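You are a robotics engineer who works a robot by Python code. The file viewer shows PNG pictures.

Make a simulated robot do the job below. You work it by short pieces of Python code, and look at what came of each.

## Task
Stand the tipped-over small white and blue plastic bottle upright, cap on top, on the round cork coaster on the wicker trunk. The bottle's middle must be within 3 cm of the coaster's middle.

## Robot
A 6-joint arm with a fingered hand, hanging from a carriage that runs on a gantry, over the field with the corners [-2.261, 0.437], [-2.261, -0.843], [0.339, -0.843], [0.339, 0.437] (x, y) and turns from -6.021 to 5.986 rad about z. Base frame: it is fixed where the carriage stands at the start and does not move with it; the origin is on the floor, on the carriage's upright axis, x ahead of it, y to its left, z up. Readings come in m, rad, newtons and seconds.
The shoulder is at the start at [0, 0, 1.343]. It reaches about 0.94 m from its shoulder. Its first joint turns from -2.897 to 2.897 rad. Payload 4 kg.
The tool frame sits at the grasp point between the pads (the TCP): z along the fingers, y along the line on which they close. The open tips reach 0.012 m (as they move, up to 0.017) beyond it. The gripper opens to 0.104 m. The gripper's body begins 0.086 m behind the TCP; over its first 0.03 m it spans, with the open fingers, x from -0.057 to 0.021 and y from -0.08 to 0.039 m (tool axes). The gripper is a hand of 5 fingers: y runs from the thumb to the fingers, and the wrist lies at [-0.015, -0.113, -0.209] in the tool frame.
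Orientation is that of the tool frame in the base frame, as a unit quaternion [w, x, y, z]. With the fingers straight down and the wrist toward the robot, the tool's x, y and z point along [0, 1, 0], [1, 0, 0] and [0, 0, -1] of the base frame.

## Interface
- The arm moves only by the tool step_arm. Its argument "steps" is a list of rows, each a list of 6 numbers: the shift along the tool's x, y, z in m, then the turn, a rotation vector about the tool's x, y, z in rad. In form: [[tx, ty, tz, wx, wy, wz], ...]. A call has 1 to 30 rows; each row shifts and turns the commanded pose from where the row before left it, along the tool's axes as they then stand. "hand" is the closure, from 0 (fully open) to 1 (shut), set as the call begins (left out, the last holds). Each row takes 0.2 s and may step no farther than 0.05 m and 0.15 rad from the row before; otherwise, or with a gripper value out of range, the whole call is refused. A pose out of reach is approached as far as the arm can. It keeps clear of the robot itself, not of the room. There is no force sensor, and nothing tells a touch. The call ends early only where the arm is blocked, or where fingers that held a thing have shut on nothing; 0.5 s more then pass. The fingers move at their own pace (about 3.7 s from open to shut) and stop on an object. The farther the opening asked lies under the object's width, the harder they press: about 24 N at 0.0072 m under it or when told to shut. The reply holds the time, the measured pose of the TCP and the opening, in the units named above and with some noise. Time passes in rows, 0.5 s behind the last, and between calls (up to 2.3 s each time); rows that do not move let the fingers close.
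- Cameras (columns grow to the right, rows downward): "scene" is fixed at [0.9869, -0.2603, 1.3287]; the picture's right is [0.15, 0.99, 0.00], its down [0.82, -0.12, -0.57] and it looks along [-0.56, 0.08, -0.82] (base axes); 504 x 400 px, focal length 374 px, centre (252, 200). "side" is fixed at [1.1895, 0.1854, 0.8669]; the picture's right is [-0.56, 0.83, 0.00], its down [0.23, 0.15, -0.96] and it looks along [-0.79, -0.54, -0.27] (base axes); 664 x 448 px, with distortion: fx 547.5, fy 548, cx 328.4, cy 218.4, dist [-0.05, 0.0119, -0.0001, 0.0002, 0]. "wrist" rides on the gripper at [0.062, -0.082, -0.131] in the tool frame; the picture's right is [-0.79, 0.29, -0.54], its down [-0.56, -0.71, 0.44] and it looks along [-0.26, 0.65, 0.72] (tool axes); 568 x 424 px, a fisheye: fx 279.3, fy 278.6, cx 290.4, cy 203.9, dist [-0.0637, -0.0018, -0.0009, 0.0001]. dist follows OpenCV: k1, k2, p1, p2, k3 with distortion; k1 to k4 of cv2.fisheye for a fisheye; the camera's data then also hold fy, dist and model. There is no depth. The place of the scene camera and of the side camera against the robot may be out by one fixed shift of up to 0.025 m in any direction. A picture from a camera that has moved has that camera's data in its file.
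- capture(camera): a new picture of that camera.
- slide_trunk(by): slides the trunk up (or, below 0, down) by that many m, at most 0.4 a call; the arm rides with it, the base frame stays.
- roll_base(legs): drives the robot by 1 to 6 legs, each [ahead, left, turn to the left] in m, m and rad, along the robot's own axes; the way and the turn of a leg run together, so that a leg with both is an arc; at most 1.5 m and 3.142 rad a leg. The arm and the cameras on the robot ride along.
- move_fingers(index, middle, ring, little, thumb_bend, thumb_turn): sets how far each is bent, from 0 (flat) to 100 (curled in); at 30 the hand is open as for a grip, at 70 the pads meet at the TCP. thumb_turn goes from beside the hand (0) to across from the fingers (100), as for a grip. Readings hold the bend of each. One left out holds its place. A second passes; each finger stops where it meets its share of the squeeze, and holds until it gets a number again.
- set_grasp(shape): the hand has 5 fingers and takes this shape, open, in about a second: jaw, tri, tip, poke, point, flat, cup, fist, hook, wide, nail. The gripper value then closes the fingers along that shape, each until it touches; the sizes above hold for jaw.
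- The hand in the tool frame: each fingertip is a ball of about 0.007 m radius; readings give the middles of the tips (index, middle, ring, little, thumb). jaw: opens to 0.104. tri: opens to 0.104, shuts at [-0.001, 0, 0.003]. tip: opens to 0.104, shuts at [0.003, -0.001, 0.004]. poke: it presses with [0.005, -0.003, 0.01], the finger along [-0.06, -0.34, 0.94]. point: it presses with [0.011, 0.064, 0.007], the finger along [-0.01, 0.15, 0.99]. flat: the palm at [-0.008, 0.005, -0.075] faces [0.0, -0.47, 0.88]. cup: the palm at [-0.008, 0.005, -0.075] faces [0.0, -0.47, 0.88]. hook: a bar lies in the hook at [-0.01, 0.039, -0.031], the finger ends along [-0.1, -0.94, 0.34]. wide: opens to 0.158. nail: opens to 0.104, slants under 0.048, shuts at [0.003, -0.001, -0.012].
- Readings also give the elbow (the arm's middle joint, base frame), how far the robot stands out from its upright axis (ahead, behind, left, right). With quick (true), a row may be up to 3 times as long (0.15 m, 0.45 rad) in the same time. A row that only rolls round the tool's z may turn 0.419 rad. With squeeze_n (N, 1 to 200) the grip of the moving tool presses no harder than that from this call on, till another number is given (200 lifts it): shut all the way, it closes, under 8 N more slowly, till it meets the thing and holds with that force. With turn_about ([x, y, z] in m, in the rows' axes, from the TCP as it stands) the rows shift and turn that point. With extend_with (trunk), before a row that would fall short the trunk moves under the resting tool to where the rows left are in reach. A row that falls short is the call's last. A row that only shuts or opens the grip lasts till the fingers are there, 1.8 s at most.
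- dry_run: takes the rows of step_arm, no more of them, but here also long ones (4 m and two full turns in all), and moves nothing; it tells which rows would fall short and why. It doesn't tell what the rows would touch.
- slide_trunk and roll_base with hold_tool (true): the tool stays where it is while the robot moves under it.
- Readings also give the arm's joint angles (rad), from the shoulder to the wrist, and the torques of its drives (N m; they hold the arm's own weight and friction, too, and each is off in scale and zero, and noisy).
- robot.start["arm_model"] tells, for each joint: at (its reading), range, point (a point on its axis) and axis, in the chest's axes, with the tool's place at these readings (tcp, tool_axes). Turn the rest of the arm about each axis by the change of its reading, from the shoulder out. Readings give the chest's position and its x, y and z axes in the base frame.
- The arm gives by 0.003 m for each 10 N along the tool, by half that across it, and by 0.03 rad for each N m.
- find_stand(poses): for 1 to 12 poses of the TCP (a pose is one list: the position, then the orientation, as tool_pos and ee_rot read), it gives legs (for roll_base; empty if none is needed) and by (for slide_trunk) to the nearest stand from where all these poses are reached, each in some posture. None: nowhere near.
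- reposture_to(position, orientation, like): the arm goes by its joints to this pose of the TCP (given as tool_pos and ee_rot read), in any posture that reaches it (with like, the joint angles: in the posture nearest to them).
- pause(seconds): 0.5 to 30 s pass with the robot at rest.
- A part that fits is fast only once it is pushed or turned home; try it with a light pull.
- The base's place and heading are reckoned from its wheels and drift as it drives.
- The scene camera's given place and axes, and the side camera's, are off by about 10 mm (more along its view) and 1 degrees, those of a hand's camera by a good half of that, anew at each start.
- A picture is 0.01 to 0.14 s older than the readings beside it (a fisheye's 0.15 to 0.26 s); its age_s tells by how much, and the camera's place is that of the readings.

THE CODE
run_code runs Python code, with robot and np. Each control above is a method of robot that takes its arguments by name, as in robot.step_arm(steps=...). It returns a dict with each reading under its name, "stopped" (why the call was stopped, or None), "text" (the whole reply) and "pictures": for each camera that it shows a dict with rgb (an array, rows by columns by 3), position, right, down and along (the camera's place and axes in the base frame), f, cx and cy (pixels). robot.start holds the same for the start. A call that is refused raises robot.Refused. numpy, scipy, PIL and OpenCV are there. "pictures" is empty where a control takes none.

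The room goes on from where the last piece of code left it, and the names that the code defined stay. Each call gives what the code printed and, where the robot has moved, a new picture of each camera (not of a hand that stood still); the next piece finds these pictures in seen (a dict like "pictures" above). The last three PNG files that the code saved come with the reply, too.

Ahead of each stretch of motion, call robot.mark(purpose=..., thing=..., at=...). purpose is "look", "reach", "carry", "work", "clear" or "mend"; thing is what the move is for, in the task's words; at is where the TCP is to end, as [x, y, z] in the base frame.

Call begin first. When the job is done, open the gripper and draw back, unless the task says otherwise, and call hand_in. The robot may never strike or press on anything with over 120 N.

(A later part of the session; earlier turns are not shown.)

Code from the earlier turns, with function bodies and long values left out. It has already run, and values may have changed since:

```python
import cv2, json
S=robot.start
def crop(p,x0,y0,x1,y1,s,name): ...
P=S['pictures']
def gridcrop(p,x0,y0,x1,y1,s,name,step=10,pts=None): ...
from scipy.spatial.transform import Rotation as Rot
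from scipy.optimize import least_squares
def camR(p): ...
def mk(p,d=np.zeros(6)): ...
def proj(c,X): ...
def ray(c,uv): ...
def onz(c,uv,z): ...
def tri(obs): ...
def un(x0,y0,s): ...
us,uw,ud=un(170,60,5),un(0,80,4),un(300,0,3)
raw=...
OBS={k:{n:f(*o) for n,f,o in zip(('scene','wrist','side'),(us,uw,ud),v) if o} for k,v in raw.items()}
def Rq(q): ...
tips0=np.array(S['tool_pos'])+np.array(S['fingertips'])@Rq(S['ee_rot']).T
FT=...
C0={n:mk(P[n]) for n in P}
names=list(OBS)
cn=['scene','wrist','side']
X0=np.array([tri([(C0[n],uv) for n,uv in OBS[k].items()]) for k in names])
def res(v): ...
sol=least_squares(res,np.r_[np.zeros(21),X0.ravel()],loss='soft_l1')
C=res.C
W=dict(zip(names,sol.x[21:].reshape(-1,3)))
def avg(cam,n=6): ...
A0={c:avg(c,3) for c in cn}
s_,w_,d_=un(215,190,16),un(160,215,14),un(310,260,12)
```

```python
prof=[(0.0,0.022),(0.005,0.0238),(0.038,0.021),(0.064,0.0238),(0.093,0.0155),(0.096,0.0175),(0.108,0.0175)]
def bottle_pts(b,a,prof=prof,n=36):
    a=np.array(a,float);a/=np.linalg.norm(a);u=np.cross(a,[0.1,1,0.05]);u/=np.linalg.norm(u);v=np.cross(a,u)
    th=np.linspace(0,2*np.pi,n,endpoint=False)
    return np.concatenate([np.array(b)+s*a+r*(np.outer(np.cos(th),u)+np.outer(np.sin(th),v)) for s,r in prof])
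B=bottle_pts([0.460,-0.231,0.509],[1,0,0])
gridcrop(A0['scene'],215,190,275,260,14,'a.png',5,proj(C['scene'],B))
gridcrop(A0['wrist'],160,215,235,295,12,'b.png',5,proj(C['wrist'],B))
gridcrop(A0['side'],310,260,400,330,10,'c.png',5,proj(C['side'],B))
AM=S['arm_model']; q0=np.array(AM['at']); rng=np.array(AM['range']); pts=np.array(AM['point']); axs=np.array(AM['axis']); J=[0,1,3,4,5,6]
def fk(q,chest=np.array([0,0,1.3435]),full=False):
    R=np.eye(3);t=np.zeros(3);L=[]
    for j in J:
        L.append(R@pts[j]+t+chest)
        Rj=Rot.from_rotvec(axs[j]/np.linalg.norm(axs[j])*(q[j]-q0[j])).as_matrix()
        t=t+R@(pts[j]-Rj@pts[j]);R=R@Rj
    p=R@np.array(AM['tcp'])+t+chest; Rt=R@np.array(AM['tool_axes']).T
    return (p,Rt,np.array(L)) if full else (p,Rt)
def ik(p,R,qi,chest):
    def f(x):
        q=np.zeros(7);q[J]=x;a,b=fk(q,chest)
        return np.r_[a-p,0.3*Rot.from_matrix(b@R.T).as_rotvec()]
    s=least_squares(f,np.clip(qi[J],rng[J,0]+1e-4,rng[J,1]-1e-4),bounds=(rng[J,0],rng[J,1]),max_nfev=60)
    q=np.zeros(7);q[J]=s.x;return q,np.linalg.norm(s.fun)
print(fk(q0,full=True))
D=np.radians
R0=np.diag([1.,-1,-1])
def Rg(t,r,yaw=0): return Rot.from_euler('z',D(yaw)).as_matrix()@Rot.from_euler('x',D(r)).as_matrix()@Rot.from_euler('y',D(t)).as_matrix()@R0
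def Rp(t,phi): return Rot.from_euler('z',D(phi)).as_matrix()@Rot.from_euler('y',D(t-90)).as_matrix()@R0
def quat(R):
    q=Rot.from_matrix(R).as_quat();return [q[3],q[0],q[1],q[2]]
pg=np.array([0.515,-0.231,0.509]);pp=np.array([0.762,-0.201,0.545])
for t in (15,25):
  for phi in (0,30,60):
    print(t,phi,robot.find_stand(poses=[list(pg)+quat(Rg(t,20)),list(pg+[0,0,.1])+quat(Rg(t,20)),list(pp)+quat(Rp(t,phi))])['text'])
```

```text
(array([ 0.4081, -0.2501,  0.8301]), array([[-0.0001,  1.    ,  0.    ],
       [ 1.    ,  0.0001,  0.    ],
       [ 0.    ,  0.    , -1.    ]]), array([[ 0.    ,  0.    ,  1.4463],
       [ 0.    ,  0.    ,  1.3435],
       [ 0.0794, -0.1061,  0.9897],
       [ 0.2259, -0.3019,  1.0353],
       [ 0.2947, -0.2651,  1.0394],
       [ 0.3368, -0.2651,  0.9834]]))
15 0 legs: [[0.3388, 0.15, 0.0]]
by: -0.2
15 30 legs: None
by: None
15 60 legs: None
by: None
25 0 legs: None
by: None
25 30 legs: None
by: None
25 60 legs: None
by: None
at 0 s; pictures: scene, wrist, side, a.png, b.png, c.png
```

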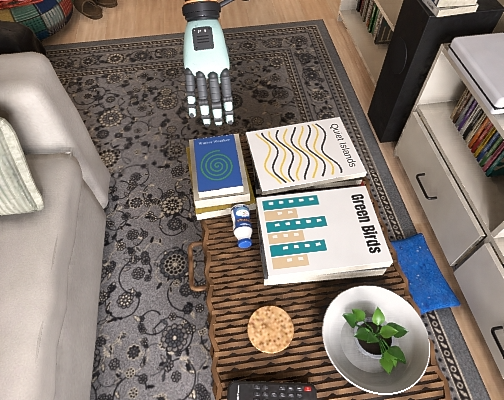

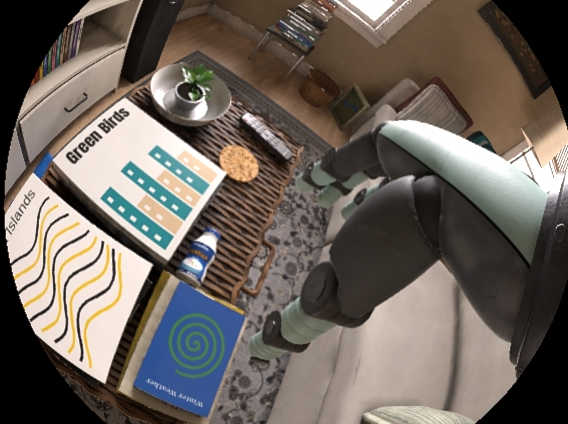

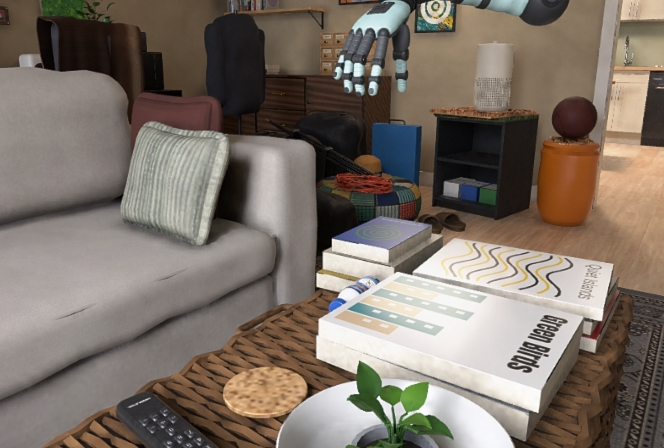

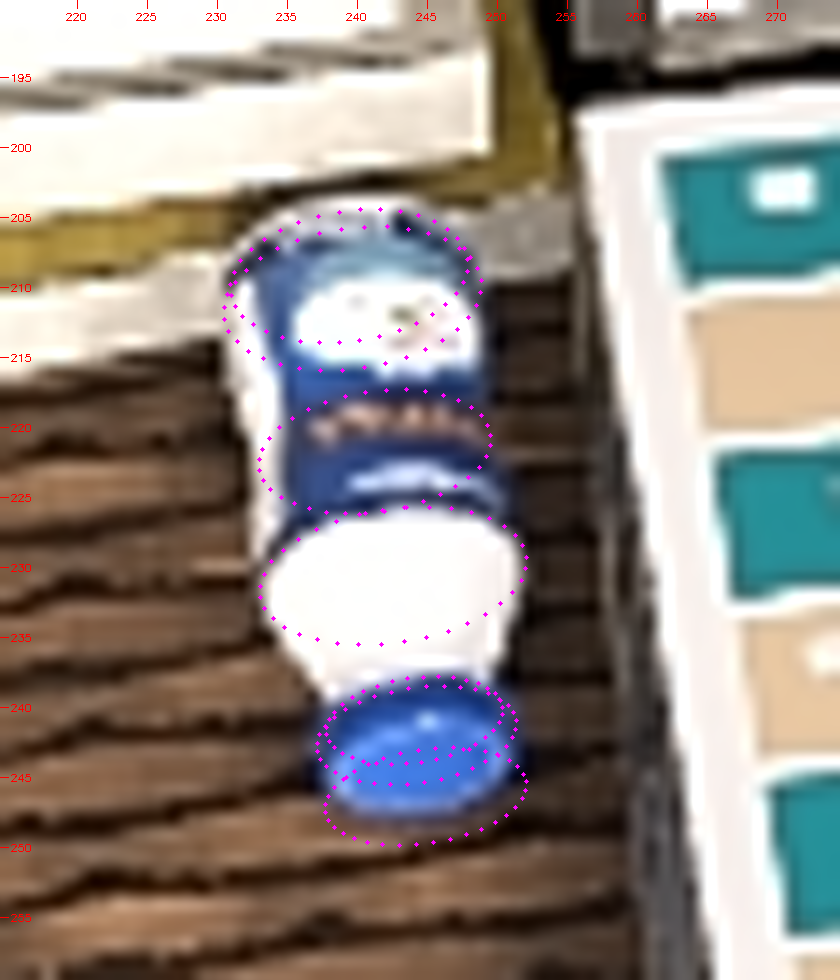

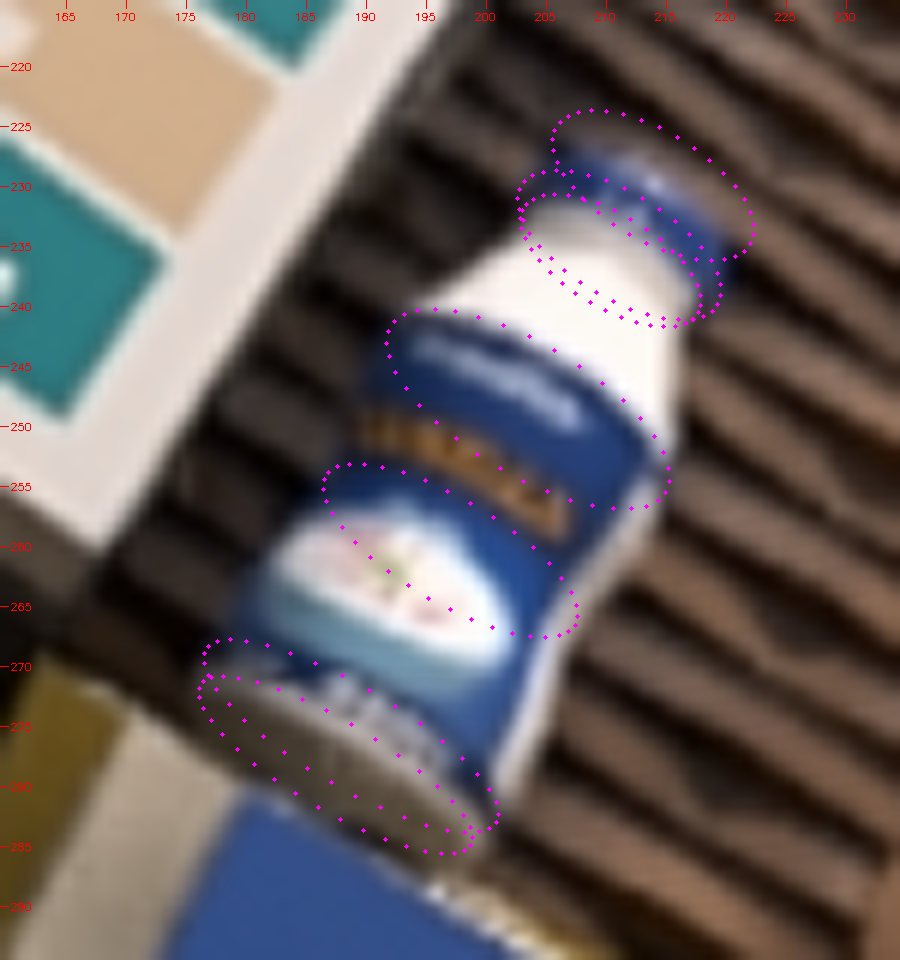

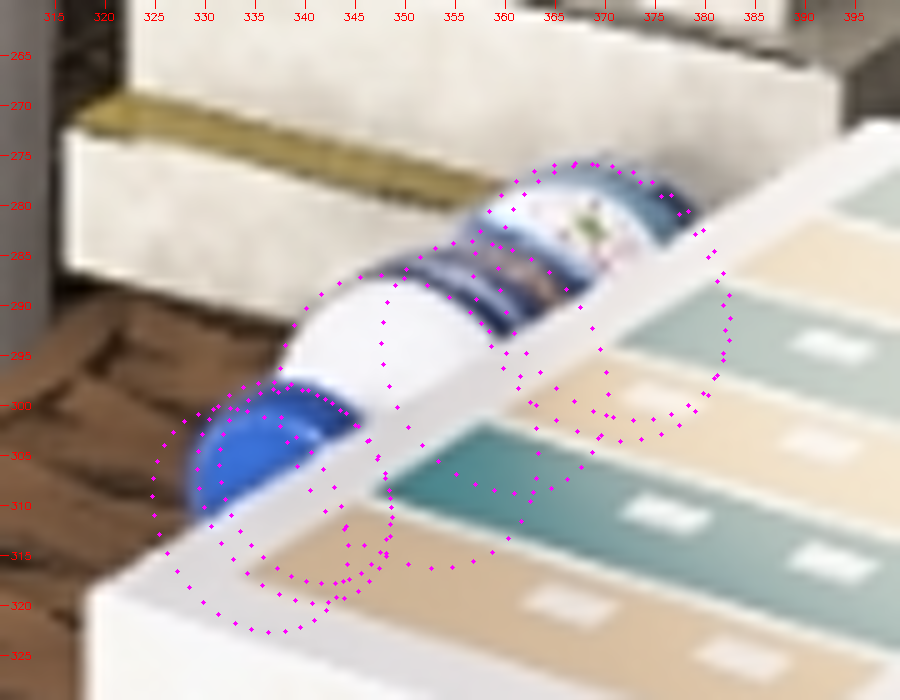

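```python
prof=[(0.0,0.022),(0.005,0.0235),(0.038,0.021),(0.064,0.0235),(0.090,0.015),(0.094,0.0168),(0.103,0.016)]
axn=axs/np.maximum(np.linalg.norm(axs,axis=1,keepdims=True),1e-9)
Ks=[np.array([[0,-a[2],a[1]],[a[2],0,-a[0]],[-a[1],a[0],0]]) for a in axn]
TA=np.array(AM['tool_axes']).T; TP=np.array(AM['tcp'])
def fkj(q):
    R=np.eye(3);t=np.zeros(3);L=[];A=[]
    for j in J:
        L.append(R@pts[j]+t);A.append(R@axn[j]);d=q[j]-q0[j]
        Rj=np.eye(3)+np.sin(d)*Ks[j]+(1-np.cos(d))*Ks[j]@Ks[j]
        t=t+R@(pts[j]-Rj@pts[j]);R=R@Rj
    return R@TP+t,R@TA,np.array(L),np.array(A)
def ik(p,R,qi,it=40):
    q=qi.copy()
    for _ in range(it):
        a,b,L,A=fkj(q); e=np.r_[p-a,0.3*cv2.Rodrigues(R@b.T)[0].ravel()]
        if np.linalg.norm(e)<1e-4:break
        Jm=np.vstack([np.cross(A,a-L).T,0.3*A.T])
        dq=Jm.T@np.linalg.solve(Jm@Jm.T+1e-4*np.eye(6),e); dq*=min(1,0.5/np.abs(dq).max())
        q[J]=np.clip(q[J]+dq,rng[J,0],rng[J,1])
    return q,np.linalg.norm(e)
def marg(q): return np.minimum(q[J]-rng[J,0],rng[J,1]-q[J]).min()
def smin(q):
    a,b,L,A=fkj(q);return np.linalg.svd(np.vstack([np.cross(A,a-L).T,0.3*A.T]))[1][-1]
rs=np.random.RandomState(0)
def allik(p,R,n=8):
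    out=[]
    for i in range(n):
        qi=rs.uniform(rng[:,0],rng[:,1])*0.8; qi[0]=-np.arctan2(p[1],p[0])+rs.randn()*.3
        q,e=ik(p,R,qi)
        if e<1e-3 and not any(np.abs(q-o).max()<0.05 for o in out): out.append(q)
    return out
import time;t0=time.time()
for bx in (0.15,0.25,0.33):
  for by in (-0.5,-0.35,-0.2,0,0.15):
    for cz in (1.08,1.18,1.28):
        ch=np.array([bx,by,cz]); o=allik(pg-ch,Rg(20,20),5)
        if o: print(ch,[q[J].round(2) for q in o])
print(time.time()-t0)
```

```text
[ 0.15 -0.2   1.28] [array([-0.13,  0.49,  0.37,  0.65, -1.11,  0.98])]
[0.15 0.   1.18] [array([ 0.27,  0.5 ,  0.71,  1.19, -1.16,  0.01])]
[0.15 0.15 1.08] [array([ 0.55,  0.75,  0.6 ,  1.27, -1.13, -0.37])]
[ 0.25 -0.5   1.28] [array([-0.78,  0.52,  0.36,  0.11, -1.3 ,  2.08])]
[ 0.25 -0.35  1.28] [array([-0.61,  0.2 ,  0.86,  0.78, -1.43,  1.26])]
[ 0.25 -0.2   1.18] [array([ 0.22,  0.05,  1.4 , -1.33, -1.95,  2.53])]
[ 0.25 -0.2   1.28] [array([-0.23,  0.12,  0.94,  1.  , -1.28,  0.69])]
[0.25 0.   1.28] [array([ 0.39,  0.27,  0.74,  0.81, -1.  ,  0.31])]
[0.25 0.15 1.18] [array([ 0.68,  0.47,  0.78,  1.  , -1.06, -0.21])]
[ 0.33 -0.5   1.18] [array([-0.92,  0.1 ,  1.37,  0.1 , -1.89,  2.22])]
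[ 0.33 -0.5   1.28] [array([-0.87,  0.23,  0.85, -0.15, -1.5 ,  2.42])]
[ 0.33 -0.35  1.28] [array([-0.77, -0.02,  1.14,  0.79, -1.52,  1.38])]
[0.33 0.   1.28] [array([ 0.48,  0.06,  1.03,  0.88, -1.03,  0.14])]
[0.33 0.15 1.18] [array([ 0.79,  0.3 ,  1.07,  1.09, -1.09, -0.44])]
[0.33 0.15 1.28] [array([ 0.85,  0.44,  0.47,  0.6 , -0.76,  0.1 ])]
0.9861044883728027
at 0 s; pictures: none, as the robot has not moved
```

```python
from scipy.spatial.transform import Slerp
def seg(p0,R0_,p1,R1_,n):
    rv=cv2.Rodrigues(R1_@R0_.T)[0].ravel()
    return [(p0+(p1-p0)*s,cv2.Rodrigues(rv*s)[0]@R0_) for s in np.linspace(0,1,n+1)[1:]]
def follow(path,q,ch):
    Q=[]
    for p,R in path:
        qn,e=ik(p-ch,R,q,25)
        if e>1e-3: return None
        q=qn;Q.append(q)
    return np.array(Q)
out=[];t0=time.time()
for t in (20,):
 for bx in (0.2,0.25,0.29,0.33):
  for by in np.arange(-0.6,0.21,0.1):
    for cz in (1.1,1.15,1.2,1.25,1.3):
        ch=np.array([bx,by,cz])
        for qg in allik(pg-ch,Rg(t,20),5):
            pl=pg+[0.02,-0.02,0.10]
            Q1=follow(seg(pg,Rg(t,20),pl,Rg(t,20),3),qg,ch)
            if Q1 is None: continue
            for phi in (-20,0,20,40,60,80):
                Q2=follow(seg(pl,Rg(t,20),pp+[0,0,.05],Rp(t,phi),10)+[(pp,Rp(t,phi))],Q1[-1],ch)
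                if Q2 is None: continue
                Q=np.vstack([qg,Q1,Q2]); out.append((min(marg(q) for q in Q),min(smin(q) for q in Q),t,phi,ch,qg,Q2[-1]))
out.sort(key=lambda o:-o[0]);print(len(out),time.time()-t0)
for o in out[:30]: print(round(o[0],2),round(o[1],3),o[2],o[3],o[4],o[5][J].round(2),o[6][J].round(2))
```

```text
1 4.8313047885894775
0.05 0.043 20 0 [0.25 0.2  1.15] [ 0.76  0.58  0.69  0.98 -1.05 -0.27] [ 0.76  0.39  0.58 -0.09  0.32  1.3 ]
at 0 s; pictures: none, as the robot has not moved
```

```python
for t in (20,):
 for phi in (-40,-20,0,20,40,60,80):
  o2=[]
  for bx in (0.15,0.25,0.33):
   for by in np.arange(-0.8,0.41,0.1):
    for cz in (1.06,1.1,1.15,1.2,1.25):
        ch=np.array([bx,by,cz])
        for q in allik(pp-ch,Rp(t,phi),3): o2.append((min(marg(q),0.5),cz,ch,q))
  o2.sort(key=lambda o:(-o[0],-o[1]))
  print(phi,len(o2))
  for o in o2[:8]: print('   ',round(o[0],2),o[2],o[3][J].round(2),round(smin(o[3]),3))
  print(fkj(o2[0][3])[2][2:]+o2[0][2])
```

```text
-40 10
    0.5 [0.33 0.3  1.1 ] [0.56 0.46 0.61 0.78 0.08 1.71] 0.04
    0.5 [0.33 0.3  1.06] [ 0.56  0.36  0.93  0.78 -0.08  1.56] 0.074
    0.47 [0.33 0.2  1.1 ] [ 0.32  0.28  0.9   1.   -0.07  1.7 ] 0.065
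    0.45 [0.33 0.2  1.06] [ 0.32  0.22  1.13  1.02 -0.17  1.55] 0.088
    0.42 [0.25 0.2  1.06] [ 0.26  0.51  0.65  1.05 -0.08  1.72] 0.043
    0.25 [0.33 0.1  1.15] [ 0.03  0.41  0.4   1.22 -0.04  2.1 ] 0.016
    0.21 [0.33 0.1  1.1 ] [ 0.03  0.22  0.96  1.26 -0.17  1.75] 0.068
    0.2 [0.25 0.1  1.06] [ 0.02  0.44  0.75  1.27 -0.18  1.73] 0.051
[[ 0.5006  0.193   0.7804]
 [ 0.6681  0.088   0.6294]
 [ 0.6803  0.0156  0.6026]
 [ 0.6935 -0.0505  0.5834]]
-20 38
    0.5 [0.33 0.1  1.2 ] [0.24 0.21 0.59 0.79 0.28 1.9 ] 0.032
    0.5 [0.25 0.1  1.15] [0.19 0.32 0.64 0.81 0.14 1.8 ] 0.041
    0.5 [0.33 0.1  1.15] [0.25 0.04 1.05 0.74 0.07 1.69] 0.076
    0.5 [0.33 0.2  1.15] [0.59 0.16 0.92 0.43 0.17 1.56] 0.074
    0.5 [0.25 0.1  1.1 ] [ 0.19  0.19  1.04  0.8  -0.04  1.6 ] 0.081
    0.5 [0.25 0.2  1.1 ] [0.46 0.3  0.9  0.54 0.04 1.55] 0.074
    0.5 [0.33 0.1  1.1 ] [ 0.25 -0.04  1.33  0.74 -0.07  1.55] 0.096
    0.5 [0.33 0.2  1.1 ] [ 0.59  0.07  1.21  0.42 -0.02  1.47] 0.099
[[ 0.4406  0.0731  0.8397]
 [ 0.586   0.0378  0.6411]
 [ 0.6112 -0.0254  0.6026]
 [ 0.6462 -0.083   0.5834]]
0 58
    0.5 [ 0.25 -0.    1.2 ] [0.15 0.2  0.64 0.54 0.36 1.72] 0.041
    0.5 [0.33 0.1  1.2 ] [ 0.69  0.06  0.87 -0.01  0.37  1.35] 0.071
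    0.5 [ 0.25 -0.1   1.15] [-0.23  0.07  1.01  0.86  0.04  1.74] 0.072
    0.5 [0.25 0.1  1.15] [0.51 0.15 0.95 0.16 0.19 1.43] 0.082
    0.5 [0.25 0.2  1.15] [ 0.76  0.39  0.58 -0.09  0.32  1.3 ] 0.045
    0.5 [ 0.33 -0.1   1.15] [-0.33 -0.15  1.23  0.95  0.    1.76] 0.078
    0.5 [ 0.33 -0.    1.15] [ 0.23 -0.17  1.29  0.43  0.13  1.54] 0.072
    0.5 [0.33 0.1  1.15] [ 0.69 -0.05  1.19 -0.01  0.16  1.35] 0.086
[[ 0.3605 -0.0166  0.8391]
 [ 0.517  -0.0402  0.6472]
 [ 0.5602 -0.0876  0.6026]
 [ 0.6128 -0.1297  0.5833]]
20 71
    0.5 [ 0.33 -0.1   1.25] [ 0.28 -0.02  0.72  0.05  0.59  1.39] 0.041
    0.5 [ 0.25 -0.2   1.2 ] [-0.29  0.08  0.8   0.62  0.29  1.75] 0.053
    0.5 [ 0.25 -0.1   1.2 ] [0.18 0.04 0.88 0.15 0.36 1.45] 0.07
    0.5 [ 0.25 -0.    1.2 ] [ 0.59  0.18  0.7  -0.27  0.39  1.18] 0.051
    0.5 [ 0.33 -0.2   1.2 ] [-0.44 -0.13  1.02  0.75  0.23  1.82] 0.057
    0.5 [ 0.33 -0.1   1.2 ] [ 0.29 -0.17  1.11  0.04  0.35  1.38] 0.051
    0.5 [ 0.33 -0.    1.2 ] [ 0.82 -0.02  0.93 -0.5   0.3   1.05] 0.061
    0.5 [ 0.15 -0.2   1.15] [-0.19  0.26  0.77  0.51  0.2   1.62] 0.058
[[ 0.3605 -0.1089  0.8735]
 [ 0.4862 -0.1455  0.662 ]
 [ 0.5336 -0.1634  0.6026]
 [ 0.5974 -0.185   0.5834]]
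40 70
    0.5 [ 0.33 -0.3   1.25] [-0.44  0.02  0.64  0.47  0.56  1.74] 0.032
    0.5 [ 0.33 -0.2   1.25] [ 0.38  0.01  0.66 -0.46  0.56  0.99] 0.033
    0.5 [ 0.25 -0.4   1.2 ] [-0.65  0.24  0.57  0.64  0.35  1.8 ] 0.032
    0.5 [ 0.25 -0.3   1.2 ] [-0.26  0.05  0.88  0.24  0.35  1.51] 0.067
    0.5 [ 0.25 -0.2   1.2 ] [ 0.22  0.04  0.89 -0.25  0.35  1.2 ] 0.065
    0.5 [ 0.25 -0.1   1.2 ] [ 0.62  0.21  0.6  -0.65  0.33  0.91] 0.034
    0.5 [ 0.33 -0.4   1.2 ] [-0.88  0.03  0.83  0.84  0.2   1.88] 0.052
    0.5 [ 0.33 -0.3   1.2 ] [-0.41 -0.16  1.09  0.39  0.32  1.6 ] 0.053
[[ 0.3715 -0.2806  0.875 ]
 [ 0.4809 -0.2294  0.6575]
 [ 0.5345 -0.2438  0.6026]
 [ 0.6019 -0.2423  0.5834]]
60 62
    0.5 [ 0.33 -0.4   1.25] [-0.31  0.1   0.57 -0.07  0.62  1.3 ] 0.039
    0.5 [ 0.25 -0.4   1.2 ] [-0.21  0.15  0.74 -0.16  0.39  1.25] 0.057
    0.5 [ 0.25 -0.3   1.2 ] [ 0.2   0.17  0.68 -0.58  0.34  0.97] 0.043
    0.5 [ 0.33 -0.5   1.2 ] [-0.76  0.08  0.83  0.4   0.34  1.61] 0.06
    0.5 [ 0.33 -0.4   1.2 ] [-0.32 -0.08  1.03 -0.06  0.35  1.32] 0.062
    0.5 [ 0.33 -0.3   1.2 ] [ 0.29 -0.07  0.98 -0.65  0.26  0.95] 0.06
    0.5 [ 0.15 -0.4   1.15] [-0.15  0.38  0.59 -0.22  0.31  1.23] 0.043
    0.5 [ 0.15 -0.3   1.15] [ 0.14  0.4   0.55 -0.51  0.28  1.05] 0.034
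[[ 0.4011 -0.377   0.8797]
 [ 0.5185 -0.339   0.6637]
 [ 0.5629 -0.319   0.6026]
 [ 0.6257 -0.2945  0.5834]]
80 46
    0.5 [ 0.33 -0.5   1.2 ] [-0.29  0.13  0.75 -0.44  0.35  1.07] 0.052
    0.5 [ 0.33 -0.4   1.2 ] [ 0.14  0.13  0.69 -0.84  0.23  0.8 ] 0.041
    0.5 [ 0.25 -0.5   1.15] [-0.22  0.25  0.78 -0.49  0.2   1.1 ] 0.058
    0.5 [ 0.25 -0.4   1.15] [ 0.1   0.24  0.77 -0.78  0.12  0.96] 0.052
    0.5 [ 0.33 -0.6   1.15] [-0.64  0.14  0.96 -0.08  0.19  1.32] 0.082
    0.5 [ 0.33 -0.5   1.15] [-0.3   0.    1.12 -0.41  0.14  1.17] 0.083
    0.5 [ 0.33 -0.4   1.15] [ 0.13 -0.02  1.11 -0.81  0.05  1.  ] 0.078
    0.5 [ 0.25 -0.6   1.1 ] [-0.5   0.27  0.96 -0.21  0.06  1.28] 0.083
[[ 0.413  -0.4752  0.8323]
 [ 0.5724 -0.4276  0.6474]
 [ 0.6153 -0.38    0.6026]
 [ 0.6659 -0.3355  0.5834]]
at 0 s; pictures: none, as the robot has not moved
```

```python
pg=np.array([0.510,-0.231,0.511]);pp=np.array([0.762,-0.201,0.541])
out=[];t0=time.time()
for t in (22,):
 for bx in (0.12,0.16,0.2,0.24,0.28,0.32):
  for by in np.arange(-0.45,0.06,0.05):
    for cz in (1.22,1.25,1.28,1.31,1.34):
        ch=np.array([bx,by,cz]); RG=Rg(t,22)
        for qg in allik(pg-ch,RG,4):
            pl=pg+[0.01,-0.022,0.06]
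            Q1=follow(seg(pg,RG,pl,RG,2),qg,ch)
            if Q1 is None: continue
            for phi in (35,45,55):
              for h in (0.06,0.1,0.14):
                Q2=follow(seg(pl,RG,pp+[0,0,h],Rp(t,phi),10),Q1[-1],ch)
                if Q2 is None: continue
                Q3=follow([(pp+[0,0,h-0.025],Rp(t,phi))],Q2[-1],ch)
                if Q3 is None: continue
                Q=np.vstack([qg,Q1,Q2,Q3]); out.append((min(marg(q) for q in Q),min(smin(q) for q in Q),t,phi,h,ch,qg,Q1[-1],Q3[-1]))
out.sort(key=lambda o:-min(o[0]/8,o[1]));print(len(out),time.time()-t0)
for o in out[:30]: print(round(o[0],2),round(o[1],3),o[2:5],o[5],o[6][J].round(2),o[7][J].round(2),o[8][J].round(2))
print(smin(q0))
```

```text
329 13.14441704750061
0.44 0.057 (22, 35, 0.14) [ 0.28 -0.25  1.34] [-0.3   0.12  0.74  0.52 -1.2   1.22] [-0.31  0.07  1.01  1.02 -1.36  0.71] [-0.19  0.01  0.82  0.27  0.41  1.52]
0.44 0.057 (22, 45, 0.14) [ 0.28 -0.25  1.34] [-0.3   0.12  0.74  0.52 -1.2   1.22] [-0.31  0.07  1.01  1.02 -1.36  0.71] [ 0.11  0.03  0.81 -0.23  0.42  1.17]
0.43 0.061 (22, 35, 0.14) [ 0.28 -0.2   1.34] [-0.15  0.12  0.73  0.59 -1.14  1.02] [-0.15  0.07  1.    1.04 -1.3   0.55] [ 0.1  -0.    0.84 -0.03  0.42  1.31]
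0.45 0.053 (22, 35, 0.14) [ 0.28 -0.15  1.34] [ 0.02  0.14  0.69  0.63 -1.07  0.84] [ 0.02  0.09  0.98  1.01 -1.23  0.42] [ 0.37  0.04  0.78 -0.31  0.41  1.11]
0.5 0.053 (22, 45, 0.14) [ 0.28 -0.3   1.34] [-0.43  0.15  0.71  0.42 -1.24  1.44] [-0.45  0.08  1.    0.96 -1.42  0.9 ] [-0.16  0.03  0.81  0.06  0.43  1.38]
0.41 0.052 (22, 35, 0.14) [ 0.32 -0.15  1.34] [ 0.01  0.02  0.86  0.67 -1.1   0.8 ] [ 0.02 -0.02  1.11  1.06 -1.24  0.37] [ 0.46 -0.06  0.89 -0.41  0.38  1.05]
0.38 0.049 (22, 35, 0.14) [ 0.32 -0.2   1.34] [-0.18 -0.01  0.89  0.62 -1.18  1.01] [-0.18 -0.04  1.13  1.08 -1.31  0.53] [ 0.13 -0.11  0.96 -0.06  0.41  1.29]
0.38 0.05 (22, 45, 0.14) [ 0.32 -0.2   1.34] [-0.18 -0.01  0.89  0.62 -1.18  1.01] [-0.18 -0.04  1.13  1.08 -1.31  0.53] [ 0.46 -0.03  0.84 -0.57  0.35  0.93]
0.54 0.047 (22, 45, 0.14) [ 0.28 -0.35  1.34] [-0.54  0.21  0.63  0.28 -1.25  1.66] [-0.57  0.11  0.98  0.84 -1.47  1.13] [-0.42  0.08  0.73  0.33  0.42  1.57]
0.54 0.047 (22, 55, 0.14) [ 0.28 -0.35  1.34] [-0.54  0.21  0.63  0.28 -1.25  1.66] [-0.57  0.11  0.98  0.84 -1.47  1.13] [-0.14  0.08  0.74 -0.14  0.44  1.23]
0.5 0.047 (22, 55, 0.14) [ 0.28 -0.3   1.34] [-0.43  0.15  0.71  0.42 -1.24  1.44] [-0.45  0.08  1.    0.96 -1.42  0.9 ] [ 0.11  0.09  0.71 -0.41  0.41  1.04]
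0.37 0.05 (22, 35, 0.14) [ 0.28 -0.05  1.31] [ 0.31  0.18  0.76  0.76 -1.03  0.42] [ 0.32  0.17  0.99  1.1  -1.15  0.04] [ 0.76  0.13  0.76 -0.67  0.23  0.91]
0.43 0.045 (22, 45, 0.14) [ 0.28 -0.2   1.34] [-0.15  0.12  0.73  0.59 -1.14  1.02] [-0.15  0.07  1.    1.04 -1.3   0.55] [ 0.37  0.08  0.71 -0.49  0.39  0.98]
0.5 0.045 (22, 35, 0.14) [ 0.28 -0.3   1.34] [-0.43  0.15  0.71  0.42 -1.24  1.44] [-0.45  0.08  1.    0.96 -1.42  0.9 ] [-0.45  0.08  0.71  0.54  0.38  1.72]
0.37 0.045 (22, 35, 0.14) [ 0.2  -0.2   1.31] [-0.12  0.34  0.52  0.62 -1.14  0.97] [-0.12  0.3   0.8   1.09 -1.29  0.47] [0.07 0.16 0.77 0.01 0.34 1.34]
0.37 0.045 (22, 45, 0.14) [ 0.2  -0.2   1.31] [-0.12  0.34  0.52  0.62 -1.14  0.97] [-0.12  0.3   0.8   1.09 -1.29  0.47] [ 0.26  0.23  0.64 -0.37  0.35  1.09]
0.37 0.044 (22, 35, 0.14) [ 0.2  -0.25  1.31] [-0.24  0.34  0.53  0.57 -1.19  1.13] [-0.25  0.3   0.79  1.1  -1.35  0.58] [-0.13  0.17  0.75  0.2   0.34  1.46]
0.37 0.044 (22, 45, 0.14) [ 0.2  -0.25  1.31] [-0.24  0.34  0.53  0.57 -1.19  1.13] [-0.25  0.3   0.79  1.1  -1.35  0.58] [ 0.08  0.19  0.72 -0.18  0.35  1.22]
0.46 0.044 (22, 35, 0.14) [ 0.32 -0.1   1.34] [ 0.2   0.06  0.8   0.68 -1.01  0.63] [ 0.21  0.02  1.07  1.01 -1.16  0.25] [ 0.72  0.04  0.74 -0.65  0.34  0.86]
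0.35 0.057 (22, 35, 0.14) [ 0.24 -0.1   1.31] [ 0.14  0.25  0.66  0.73 -1.07  0.61] [ 0.15  0.23  0.9   1.11 -1.2   0.19] [ 0.5   0.13  0.79 -0.42  0.29  1.07]
0.47 0.044 (22, 35, 0.14) [ 0.32 -0.3   1.34] [-0.48  0.02  0.88  0.4  -1.29  1.5 ] [-0.53 -0.02  1.12  1.   -1.46  0.93] [-0.55 -0.03  0.82  0.63  0.33  1.78]
0.47 0.044 (22, 45, 0.14) [ 0.32 -0.3   1.34] [-0.48  0.02  0.88  0.4  -1.29  1.5 ] [-0.53 -0.02  1.12  1.   -1.46  0.93] [-0.21 -0.09  0.94  0.11  0.41  1.41]
0.47 0.044 (22, 55, 0.14) [ 0.32 -0.3   1.34] [-0.48  0.02  0.88  0.4  -1.29  1.5 ] [-0.53 -0.02  1.12  1.   -1.46  0.93] [ 0.14 -0.03  0.86 -0.43  0.38  1.03]
0.35 0.046 (22, 35, 0.14) [ 0.24 -0.    1.28] [ 0.4   0.33  0.66  0.8  -1.02  0.3 ] [ 0.4   0.33  0.86  1.12 -1.14 -0.07] [ 0.78  0.27  0.69 -0.69  0.17  0.94]
0.34 0.049 (22, 35, 0.14) [ 0.2  -0.05  1.28] [ 0.25  0.39  0.55  0.77 -1.05  0.48] [ 0.25  0.38  0.78  1.13 -1.18  0.07] [ 0.58  0.26  0.73 -0.49  0.22  1.05]
0.43 0.042 (22, 45, 0.14) [ 0.24 -0.4   1.31] [-0.59  0.34  0.56  0.26 -1.31  1.73] [-0.64  0.27  0.85  0.98 -1.52  1.05] [-0.53  0.18  0.72  0.43  0.31  1.6 ]
0.45 0.042 (22, 55, 0.14) [ 0.24 -0.4   1.31] [-0.59  0.34  0.56  0.26 -1.31  1.73] [-0.64  0.27  0.85  0.98 -1.52  1.05] [-0.32  0.15  0.79  0.04  0.33  1.36]
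0.36 0.042 (22, 35, 0.14) [0.32 0.05 1.28] [ 0.62  0.2   0.86  0.82 -0.99  0.05] [ 0.62  0.22  1.04  1.1  -1.1  -0.28] [ 1.09  0.25  0.68 -0.95  0.06  0.79]
0.33 0.057 (22, 35, 0.14) [ 0.32 -0.05  1.31] [ 0.34  0.07  0.91  0.8  -1.04  0.35] [ 0.35  0.07  1.12  1.14 -1.15 -0.04] [ 0.88  0.05  0.86 -0.78  0.17  0.86]
0.32 0.048 (22, 45, 0.14) [ 0.24 -0.35  1.31] [-0.51  0.25  0.69  0.43 -1.33  1.49] [-0.55  0.24  0.88  1.14 -1.48  0.8 ] [-0.34  0.1   0.85  0.24  0.31  1.48]
0.0704157883099899
at 0 s; pictures: none, as the robot has not moved
```

```python
T,RL=22,22
RG=Rg(T,RL); ps=np.array(S['tool_pos']); Rs=Rq(S['ee_rot'])
up=np.array([0,-np.sin(D(RL)),np.cos(D(RL))])
ppre=pg+0.06*up+[0.01,0,0]
ch0=np.array([0,0,1.3435]); ch1=np.array([0.28,-0.22,1.3435])
rv=cv2.Rodrigues(RG@Rs.T)[0].ravel()
for sp in (0,0.2,0.4,0.5,0.6,0.7,0.8):
  for sr in (0,0.2,0.4,0.6,0.8,1):
    pm=ps+(ppre-ps)*sp; Rm=cv2.Rodrigues(rv*sr)[0]@Rs
    Q1=follow(seg(ps,Rs,pm,Rm,12),q0,ch0)
    if Q1 is None: continue
    Q2=follow(seg(pm,Rm,pm-(ch1-ch0),Rm,12),Q1[-1],ch0)
    if Q2 is None: print(sp,sr,'base fails');continue
    Q3=follow(seg(pm,Rm,ppre,RG,12),Q2[-1],ch1)
    if Q3 is None: print(sp,sr,'3 fails');continue
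    Q=np.vstack([Q1[2:],Q2,Q3]);print(sp,sr,pm,round(min(marg(q) for q in Q),2),round(min(smin(q) for q in Q),3),Q1[-1][J].round(2),Q2[-1][J].round(2),Q3[-1][J].round(2))
Q=follow(seg(ps+ch1-ch0,Rs,ppre,RG,15),q0,ch1);print(None if Q is None else np.c_[Q[:,J],[smin(q) for q in Q]])
```

```text
0 0 base fails
0 0.2 base fails
0.2 0 base fails
0.2 0.2 3 fails
0.2 0.4 base fails
0.2 0.6 base fails
0.4 0 base fails
0.4 0.2 [ 0.4525 -0.2512  0.7245] 0.27 0.012 [ 0.63  0.21  1.36 -0.31 -1.04 -0.03] [-0.09 -0.74  2.13  0.32 -0.87  0.08] [-0.2   0.07  0.98  0.96 -1.31  0.68]
0.4 0.4 [ 0.4525 -0.2512  0.7245] 0.04 0.029 [ 0.45  0.26  1.32  0.28 -1.15 -0.17] [-0.73 -0.57  2.08  1.33 -1.13 -0.03] [-0.2   0.07  0.98  0.96 -1.31  0.68]
0.4 0.6 base fails
0.4 0.8 base fails
0.5 0 [ 0.4637 -0.2516  0.6982] 0.21 0.014 [ 0.76  0.28  1.14 -0.64 -0.81 -0.15] [ 1.66 -0.67  1.93 -1.26 -0.89 -0.51] [-0.2   0.07  0.98  0.96 -1.31  0.68]
0.5 0.2 [ 0.4637 -0.2516  0.6982] 0.34 0.02 [ 0.61  0.24  1.23 -0.25 -0.95 -0.08] [-0.03 -0.69  2.03  0.26 -0.82  0.08] [-0.2   0.07  0.98  0.96 -1.31  0.68]
0.5 0.4 [ 0.4637 -0.2516  0.6982] 0.2 0.035 [ 0.45  0.3   1.18  0.23 -1.05 -0.11] [-0.57 -0.56  1.99  1.03 -1.09  0.13] [-0.2   0.07  0.98  0.96 -1.31  0.68]
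0.5 0.6 base fails
0.5 0.8 base fails
0.6 0 [ 0.475  -0.252   0.6719] 0.36 0.022 [ 0.73  0.33  0.98 -0.56 -0.71 -0.23] [ 1.21 -0.63  1.85 -0.87 -0.74 -0.45] [-0.2   0.07  0.98  0.96 -1.31  0.68]
0.6 0.2 [ 0.475  -0.252   0.6719] 0.4 0.027 [ 0.58  0.3   1.07 -0.2  -0.84 -0.11] [ 0.   -0.63  1.92  0.22 -0.77  0.09] [-0.2   0.07  0.98  0.96 -1.31  0.68]
0.6 0.4 [ 0.475  -0.252   0.6719] 0.32 0.043 [ 0.44  0.35  1.01  0.2  -0.94 -0.06] [-0.45 -0.52  1.89  0.84 -1.03  0.21] [-0.2   0.07  0.98  0.96 -1.31  0.68]
0.6 0.6 [ 0.475  -0.252   0.6719] 0.04 0.041 [ 0.34  0.5   0.78  0.53 -0.98  0.01] [-0.52 -0.33  1.77  1.42 -1.21 -0.05] [-0.2   0.07  0.98  0.96 -1.31  0.68]
0.7 0 [ 0.4863 -0.2523  0.6456] 0.4 0.028 [ 0.7   0.4   0.77 -0.49 -0.59 -0.31] [ 0.95 -0.58  1.76 -0.66 -0.64 -0.41] [-0.2   0.07  0.98  0.96 -1.31  0.68]
0.7 0.2 [ 0.4863 -0.2523  0.6456] 0.45 0.034 [ 0.57  0.37  0.88 -0.16 -0.72 -0.14] [ 0.02 -0.58  1.81  0.2  -0.72  0.09] [-0.2   0.07  0.98  0.96 -1.31  0.68]
0.7 0.4 [ 0.4863 -0.2523  0.6456] 0.4 0.051 [ 0.44  0.43  0.8   0.17 -0.81 -0.02] [-0.36 -0.48  1.78  0.7  -0.97  0.27] [-0.2   0.07  0.98  0.96 -1.31  0.68]
0.7 0.6 [ 0.4863 -0.2523  0.6456] 0.27 0.033 [ 0.35  0.63  0.45  0.41 -0.81  0.14] [-0.45 -0.33  1.68  1.15 -1.18  0.17] [-0.2   0.07  0.98  0.96 -1.31  0.68]
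0.8 0 [ 0.4975 -0.2527  0.6193] 0.34 0.022 [ 0.68  0.57  0.37 -0.42 -0.38 -0.41] [ 0.78 -0.53  1.65 -0.52 -0.56 -0.37] [-0.2   0.07  0.98  0.96 -1.31  0.68]
0.8 0.2 [ 0.4975 -0.2527  0.6193] 0.48 0.041 [ 0.55  0.48  0.59 -0.14 -0.55 -0.16] [ 0.03 -0.52  1.7   0.18 -0.66  0.1 ] [-0.2   0.07  0.98  0.96 -1.31  0.68]
0.8 0.4 [ 0.4975 -0.2527  0.6193] 0.4 0.03 [ 0.43  0.58  0.44  0.15 -0.6   0.02] [-0.29 -0.43  1.67  0.61 -0.91  0.31] [-0.2   0.07  0.98  0.96 -1.31  0.68]
[[ 0.8887  0.1688  1.7114 -1.2544 -1.1311  0.529   0.0565]
 [ 0.8282  0.0768  1.7647 -1.0129 -1.1922  0.4212  0.0447]
 [ 0.7296 -0.0132  1.8061 -0.6553 -1.2338  0.235   0.0372]
 [ 0.5858 -0.0794  1.8224 -0.2137 -1.2468  0.0132  0.0358]
 [ 0.4303 -0.1081  1.8058  0.1987 -1.2364 -0.1617  0.0384]
 [ 0.2953 -0.1109  1.7641  0.5206 -1.2162 -0.2599  0.0427]
 [ 0.1864 -0.101   1.7057  0.7547 -1.1953 -0.2909  0.0478]
 [ 0.0976 -0.085   1.6355  0.9236 -1.18   -0.2728  0.0532]
 [ 0.024  -0.0653  1.5554  1.0439 -1.1736 -0.2183  0.0584]
 [-0.0377 -0.0429  1.467   1.1246 -1.1772 -0.1348  0.0629]
 [-0.0893 -0.019   1.3719  1.1693 -1.1909 -0.0257  0.0665]
 [-0.1318  0.0055  1.2724  1.1782 -1.2134  0.1085  0.069 ]
 [-0.1655  0.0293  1.1717  1.1487 -1.2425  0.269   0.0703]
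 [-0.1895  0.0513  1.0733  1.0776 -1.2748  0.4576  0.0708]
 [-0.2017  0.071   0.9797  0.9617 -1.3055  0.6752  0.0706]]
at 0 s; pictures: none, as the robot has not moved
```

```python
def rows_from(p,R,path):
    rows=[]
    for pn,Rn in path:
        rows.append([float(v) for v in np.r_[R.T@(pn-p),cv2.Rodrigues(R.T@Rn)[0].ravel()]]);p,R=pn,Rn
    return rows
def ease(n):
    w=np.minimum(np.minimum(np.arange(1,n+1),np.arange(n,0,-1)),2.5);return np.cumsum(w)/w.sum()
def eseg(p0,Ra,p1,Rb,n):
    rv=cv2.Rodrigues(Rb@Ra.T)[0].ravel()
    return [(p0+(p1-p0)*s,cv2.Rodrigues(rv*s)[0]@Ra) for s in ease(n)]
def show(r):
    print({k:r[k] for k in r if k not in('pictures','text','stands out')})
def pose(r): return np.array(r['tool_pos']),Rq(r['ee_rot'])
pm=ps+(ppre-ps)*0.62; Rm=cv2.Rodrigues(rv*0.42)[0]@Rs
rows=rows_from(ps,Rs,eseg(ps,Rs,pm,Rm,9))
dr=robot.dry_run(steps=rows);print(dr['text']); print(np.linalg.norm(np.array(rows)[:,:3],axis=1),np.linalg.norm(np.array(rows)[:,3:],axis=1))
robot.mark(purpose='reach',thing='small white and blue plastic bottle',at=[float(v) for v in pg])
r=robot.set_grasp(shape='tri');show(r)
r1=robot.step_arm(steps=rows,hand=0.40);show(r1);print(pm,quat(Rm))
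```

```text
every row is in reach
fingertips at the last pose, as now bent (base frame): [[0.529, -0.276, 0.65], [0.518, -0.294, 0.65], [0.507, -0.311, 0.655], [0.494, -0.33, 0.675], [0.431, -0.219, 0.678]]
[0.0096 0.0192 0.024  0.024  0.024  0.024  0.024  0.0192 0.0096] [0.0357 0.0713 0.0892 0.0892 0.0892 0.0892 0.0892 0.0713 0.0357]
{'stopped': None, 'time': 0.9, 'tool_pos': [0.4074, -0.2497, 0.8299], 'ee_rot': [0.0, 0.707, 0.707, 0.0], 'grip_width': 0.1035, 'shape': 'tri', 'bend': [30.0, 30.0, 92.0, 92.0, 30.0, 98.0], 'fingertips': [[0.011, 0.0581, 0.003], [-0.0109, 0.0597, 0.0037], [-0.0268, -0.0083, -0.0506], [-0.0422, -0.0106, -0.055], [0.0003, -0.0595, 0.0019]], 'joint angles': [0.929, 0.258, 0.0, 1.648, -1.412, -1.061, 0.571], 'joint torques': [0.61, 16.65, -0.93, 5.39, 0.55, 0.91, -0.16], 'elbow': [0.0789, -0.1051, 0.9898], 'trunk travel left (down, up)': [-0.293, 0.305], 'robot x, y, heading': [-0.0039, 0.0012, -0.002], 'chest position': [0.0001, -0.0004, 1.3435], 'chest axes': [[1.0, 0.0, 0.0], [0.0, 1.0, 0.0], [0.0, 0.0, 1.0]]}
{'stopped': None, 'time': 3.3, 'tool_pos': [0.4783, -0.2528, 0.6668], 'ee_rot': [-0.085, 0.882, 0.456, -0.084], 'grip_width': 0.0621, 'shape': 'tri', 'bend': [46.0, 46.0, 95.0, 96.0, 47.0, 99.0], 'fingertips': [[0.0091, 0.0375, 0.0046], [-0.0099, 0.0384, 0.0038], [-0.026, -0.0072, -0.0551], [-0.0425, -0.0098, -0.0621], [0.0005, -0.0383, 0.0027]], 'joint angles': [0.429, 0.377, 0.0, 0.958, 0.229, -0.923, -0.047], 'joint torques': [0.36, 19.87, -0.91, 6.35, 0.05, 0.68, -0.13], 'elbow': [0.1593, -0.0731, 1.0095], "joints allow a turn about the tool's z of": [0.698, -0.698], 'trunk travel left (down, up)': [-0.293, 0.305], 'robot x, y, heading': [-0.0039, 0.0012, -0.002], 'chest position': [0.0001, -0.0004, 1.3435], 'chest axes': [[1.0, 0.0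, 0.0], [0.0, 1.0, 0.0], [0.0, 0.0, 1.0]]}
[ 0.4773 -0.252   0.6666] [np.float64(-0.08580146860964272), np.float64(0.8813494597678031), np.float64(0.45661728584872785), np.float64(-0.08580146860964272)]
at 3 s; pictures: scene, wrist, side
```

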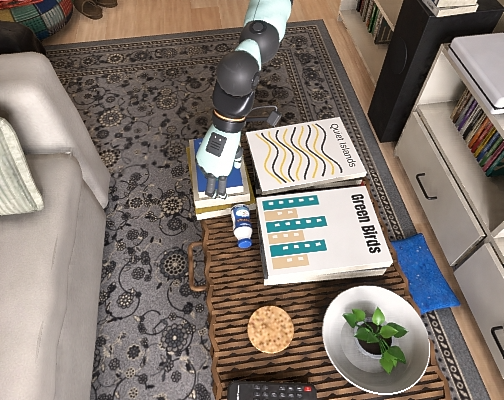

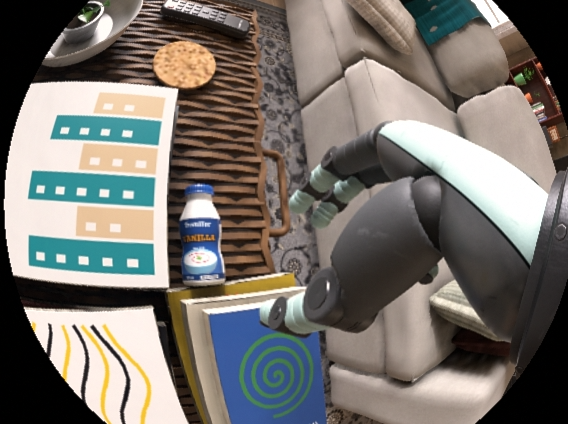

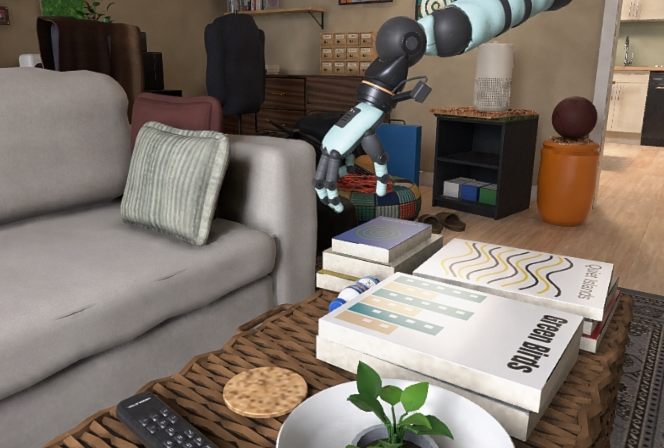

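```python
A1={c:avg(c,4) for c in cn}
gridcrop(A1['wrist'],20,30,330,424,3,'a.png',20)
gridcrop(A1['side'],300,100,410,225,9,'b.png',10)
gridcrop(A1['wrist'],140,160,260,320,8,'c.png',10)
print({k:v for k,v in A1['wrist'].items() if k!='rgb'})
```

```text
{'position': array([ 0.4787, -0.1642,  0.8073]), 'right': array([-0.0986, -0.8495,  0.5183]), 'down': array([-0.9745, -0.023 , -0.2233]), 'along': array([ 0.2016, -0.5272, -0.8255]), 'f': 279.3, 'cx': 290.4, 'cy': 203.9, 'fy': 278.6, 'dist': array([-0.0637, -0.0018, -0.0009,  0.0001]), 'model': 'fisheye', 'age_s': 0.168}
at 3 s; pictures: a.png, b.png, c.png
```

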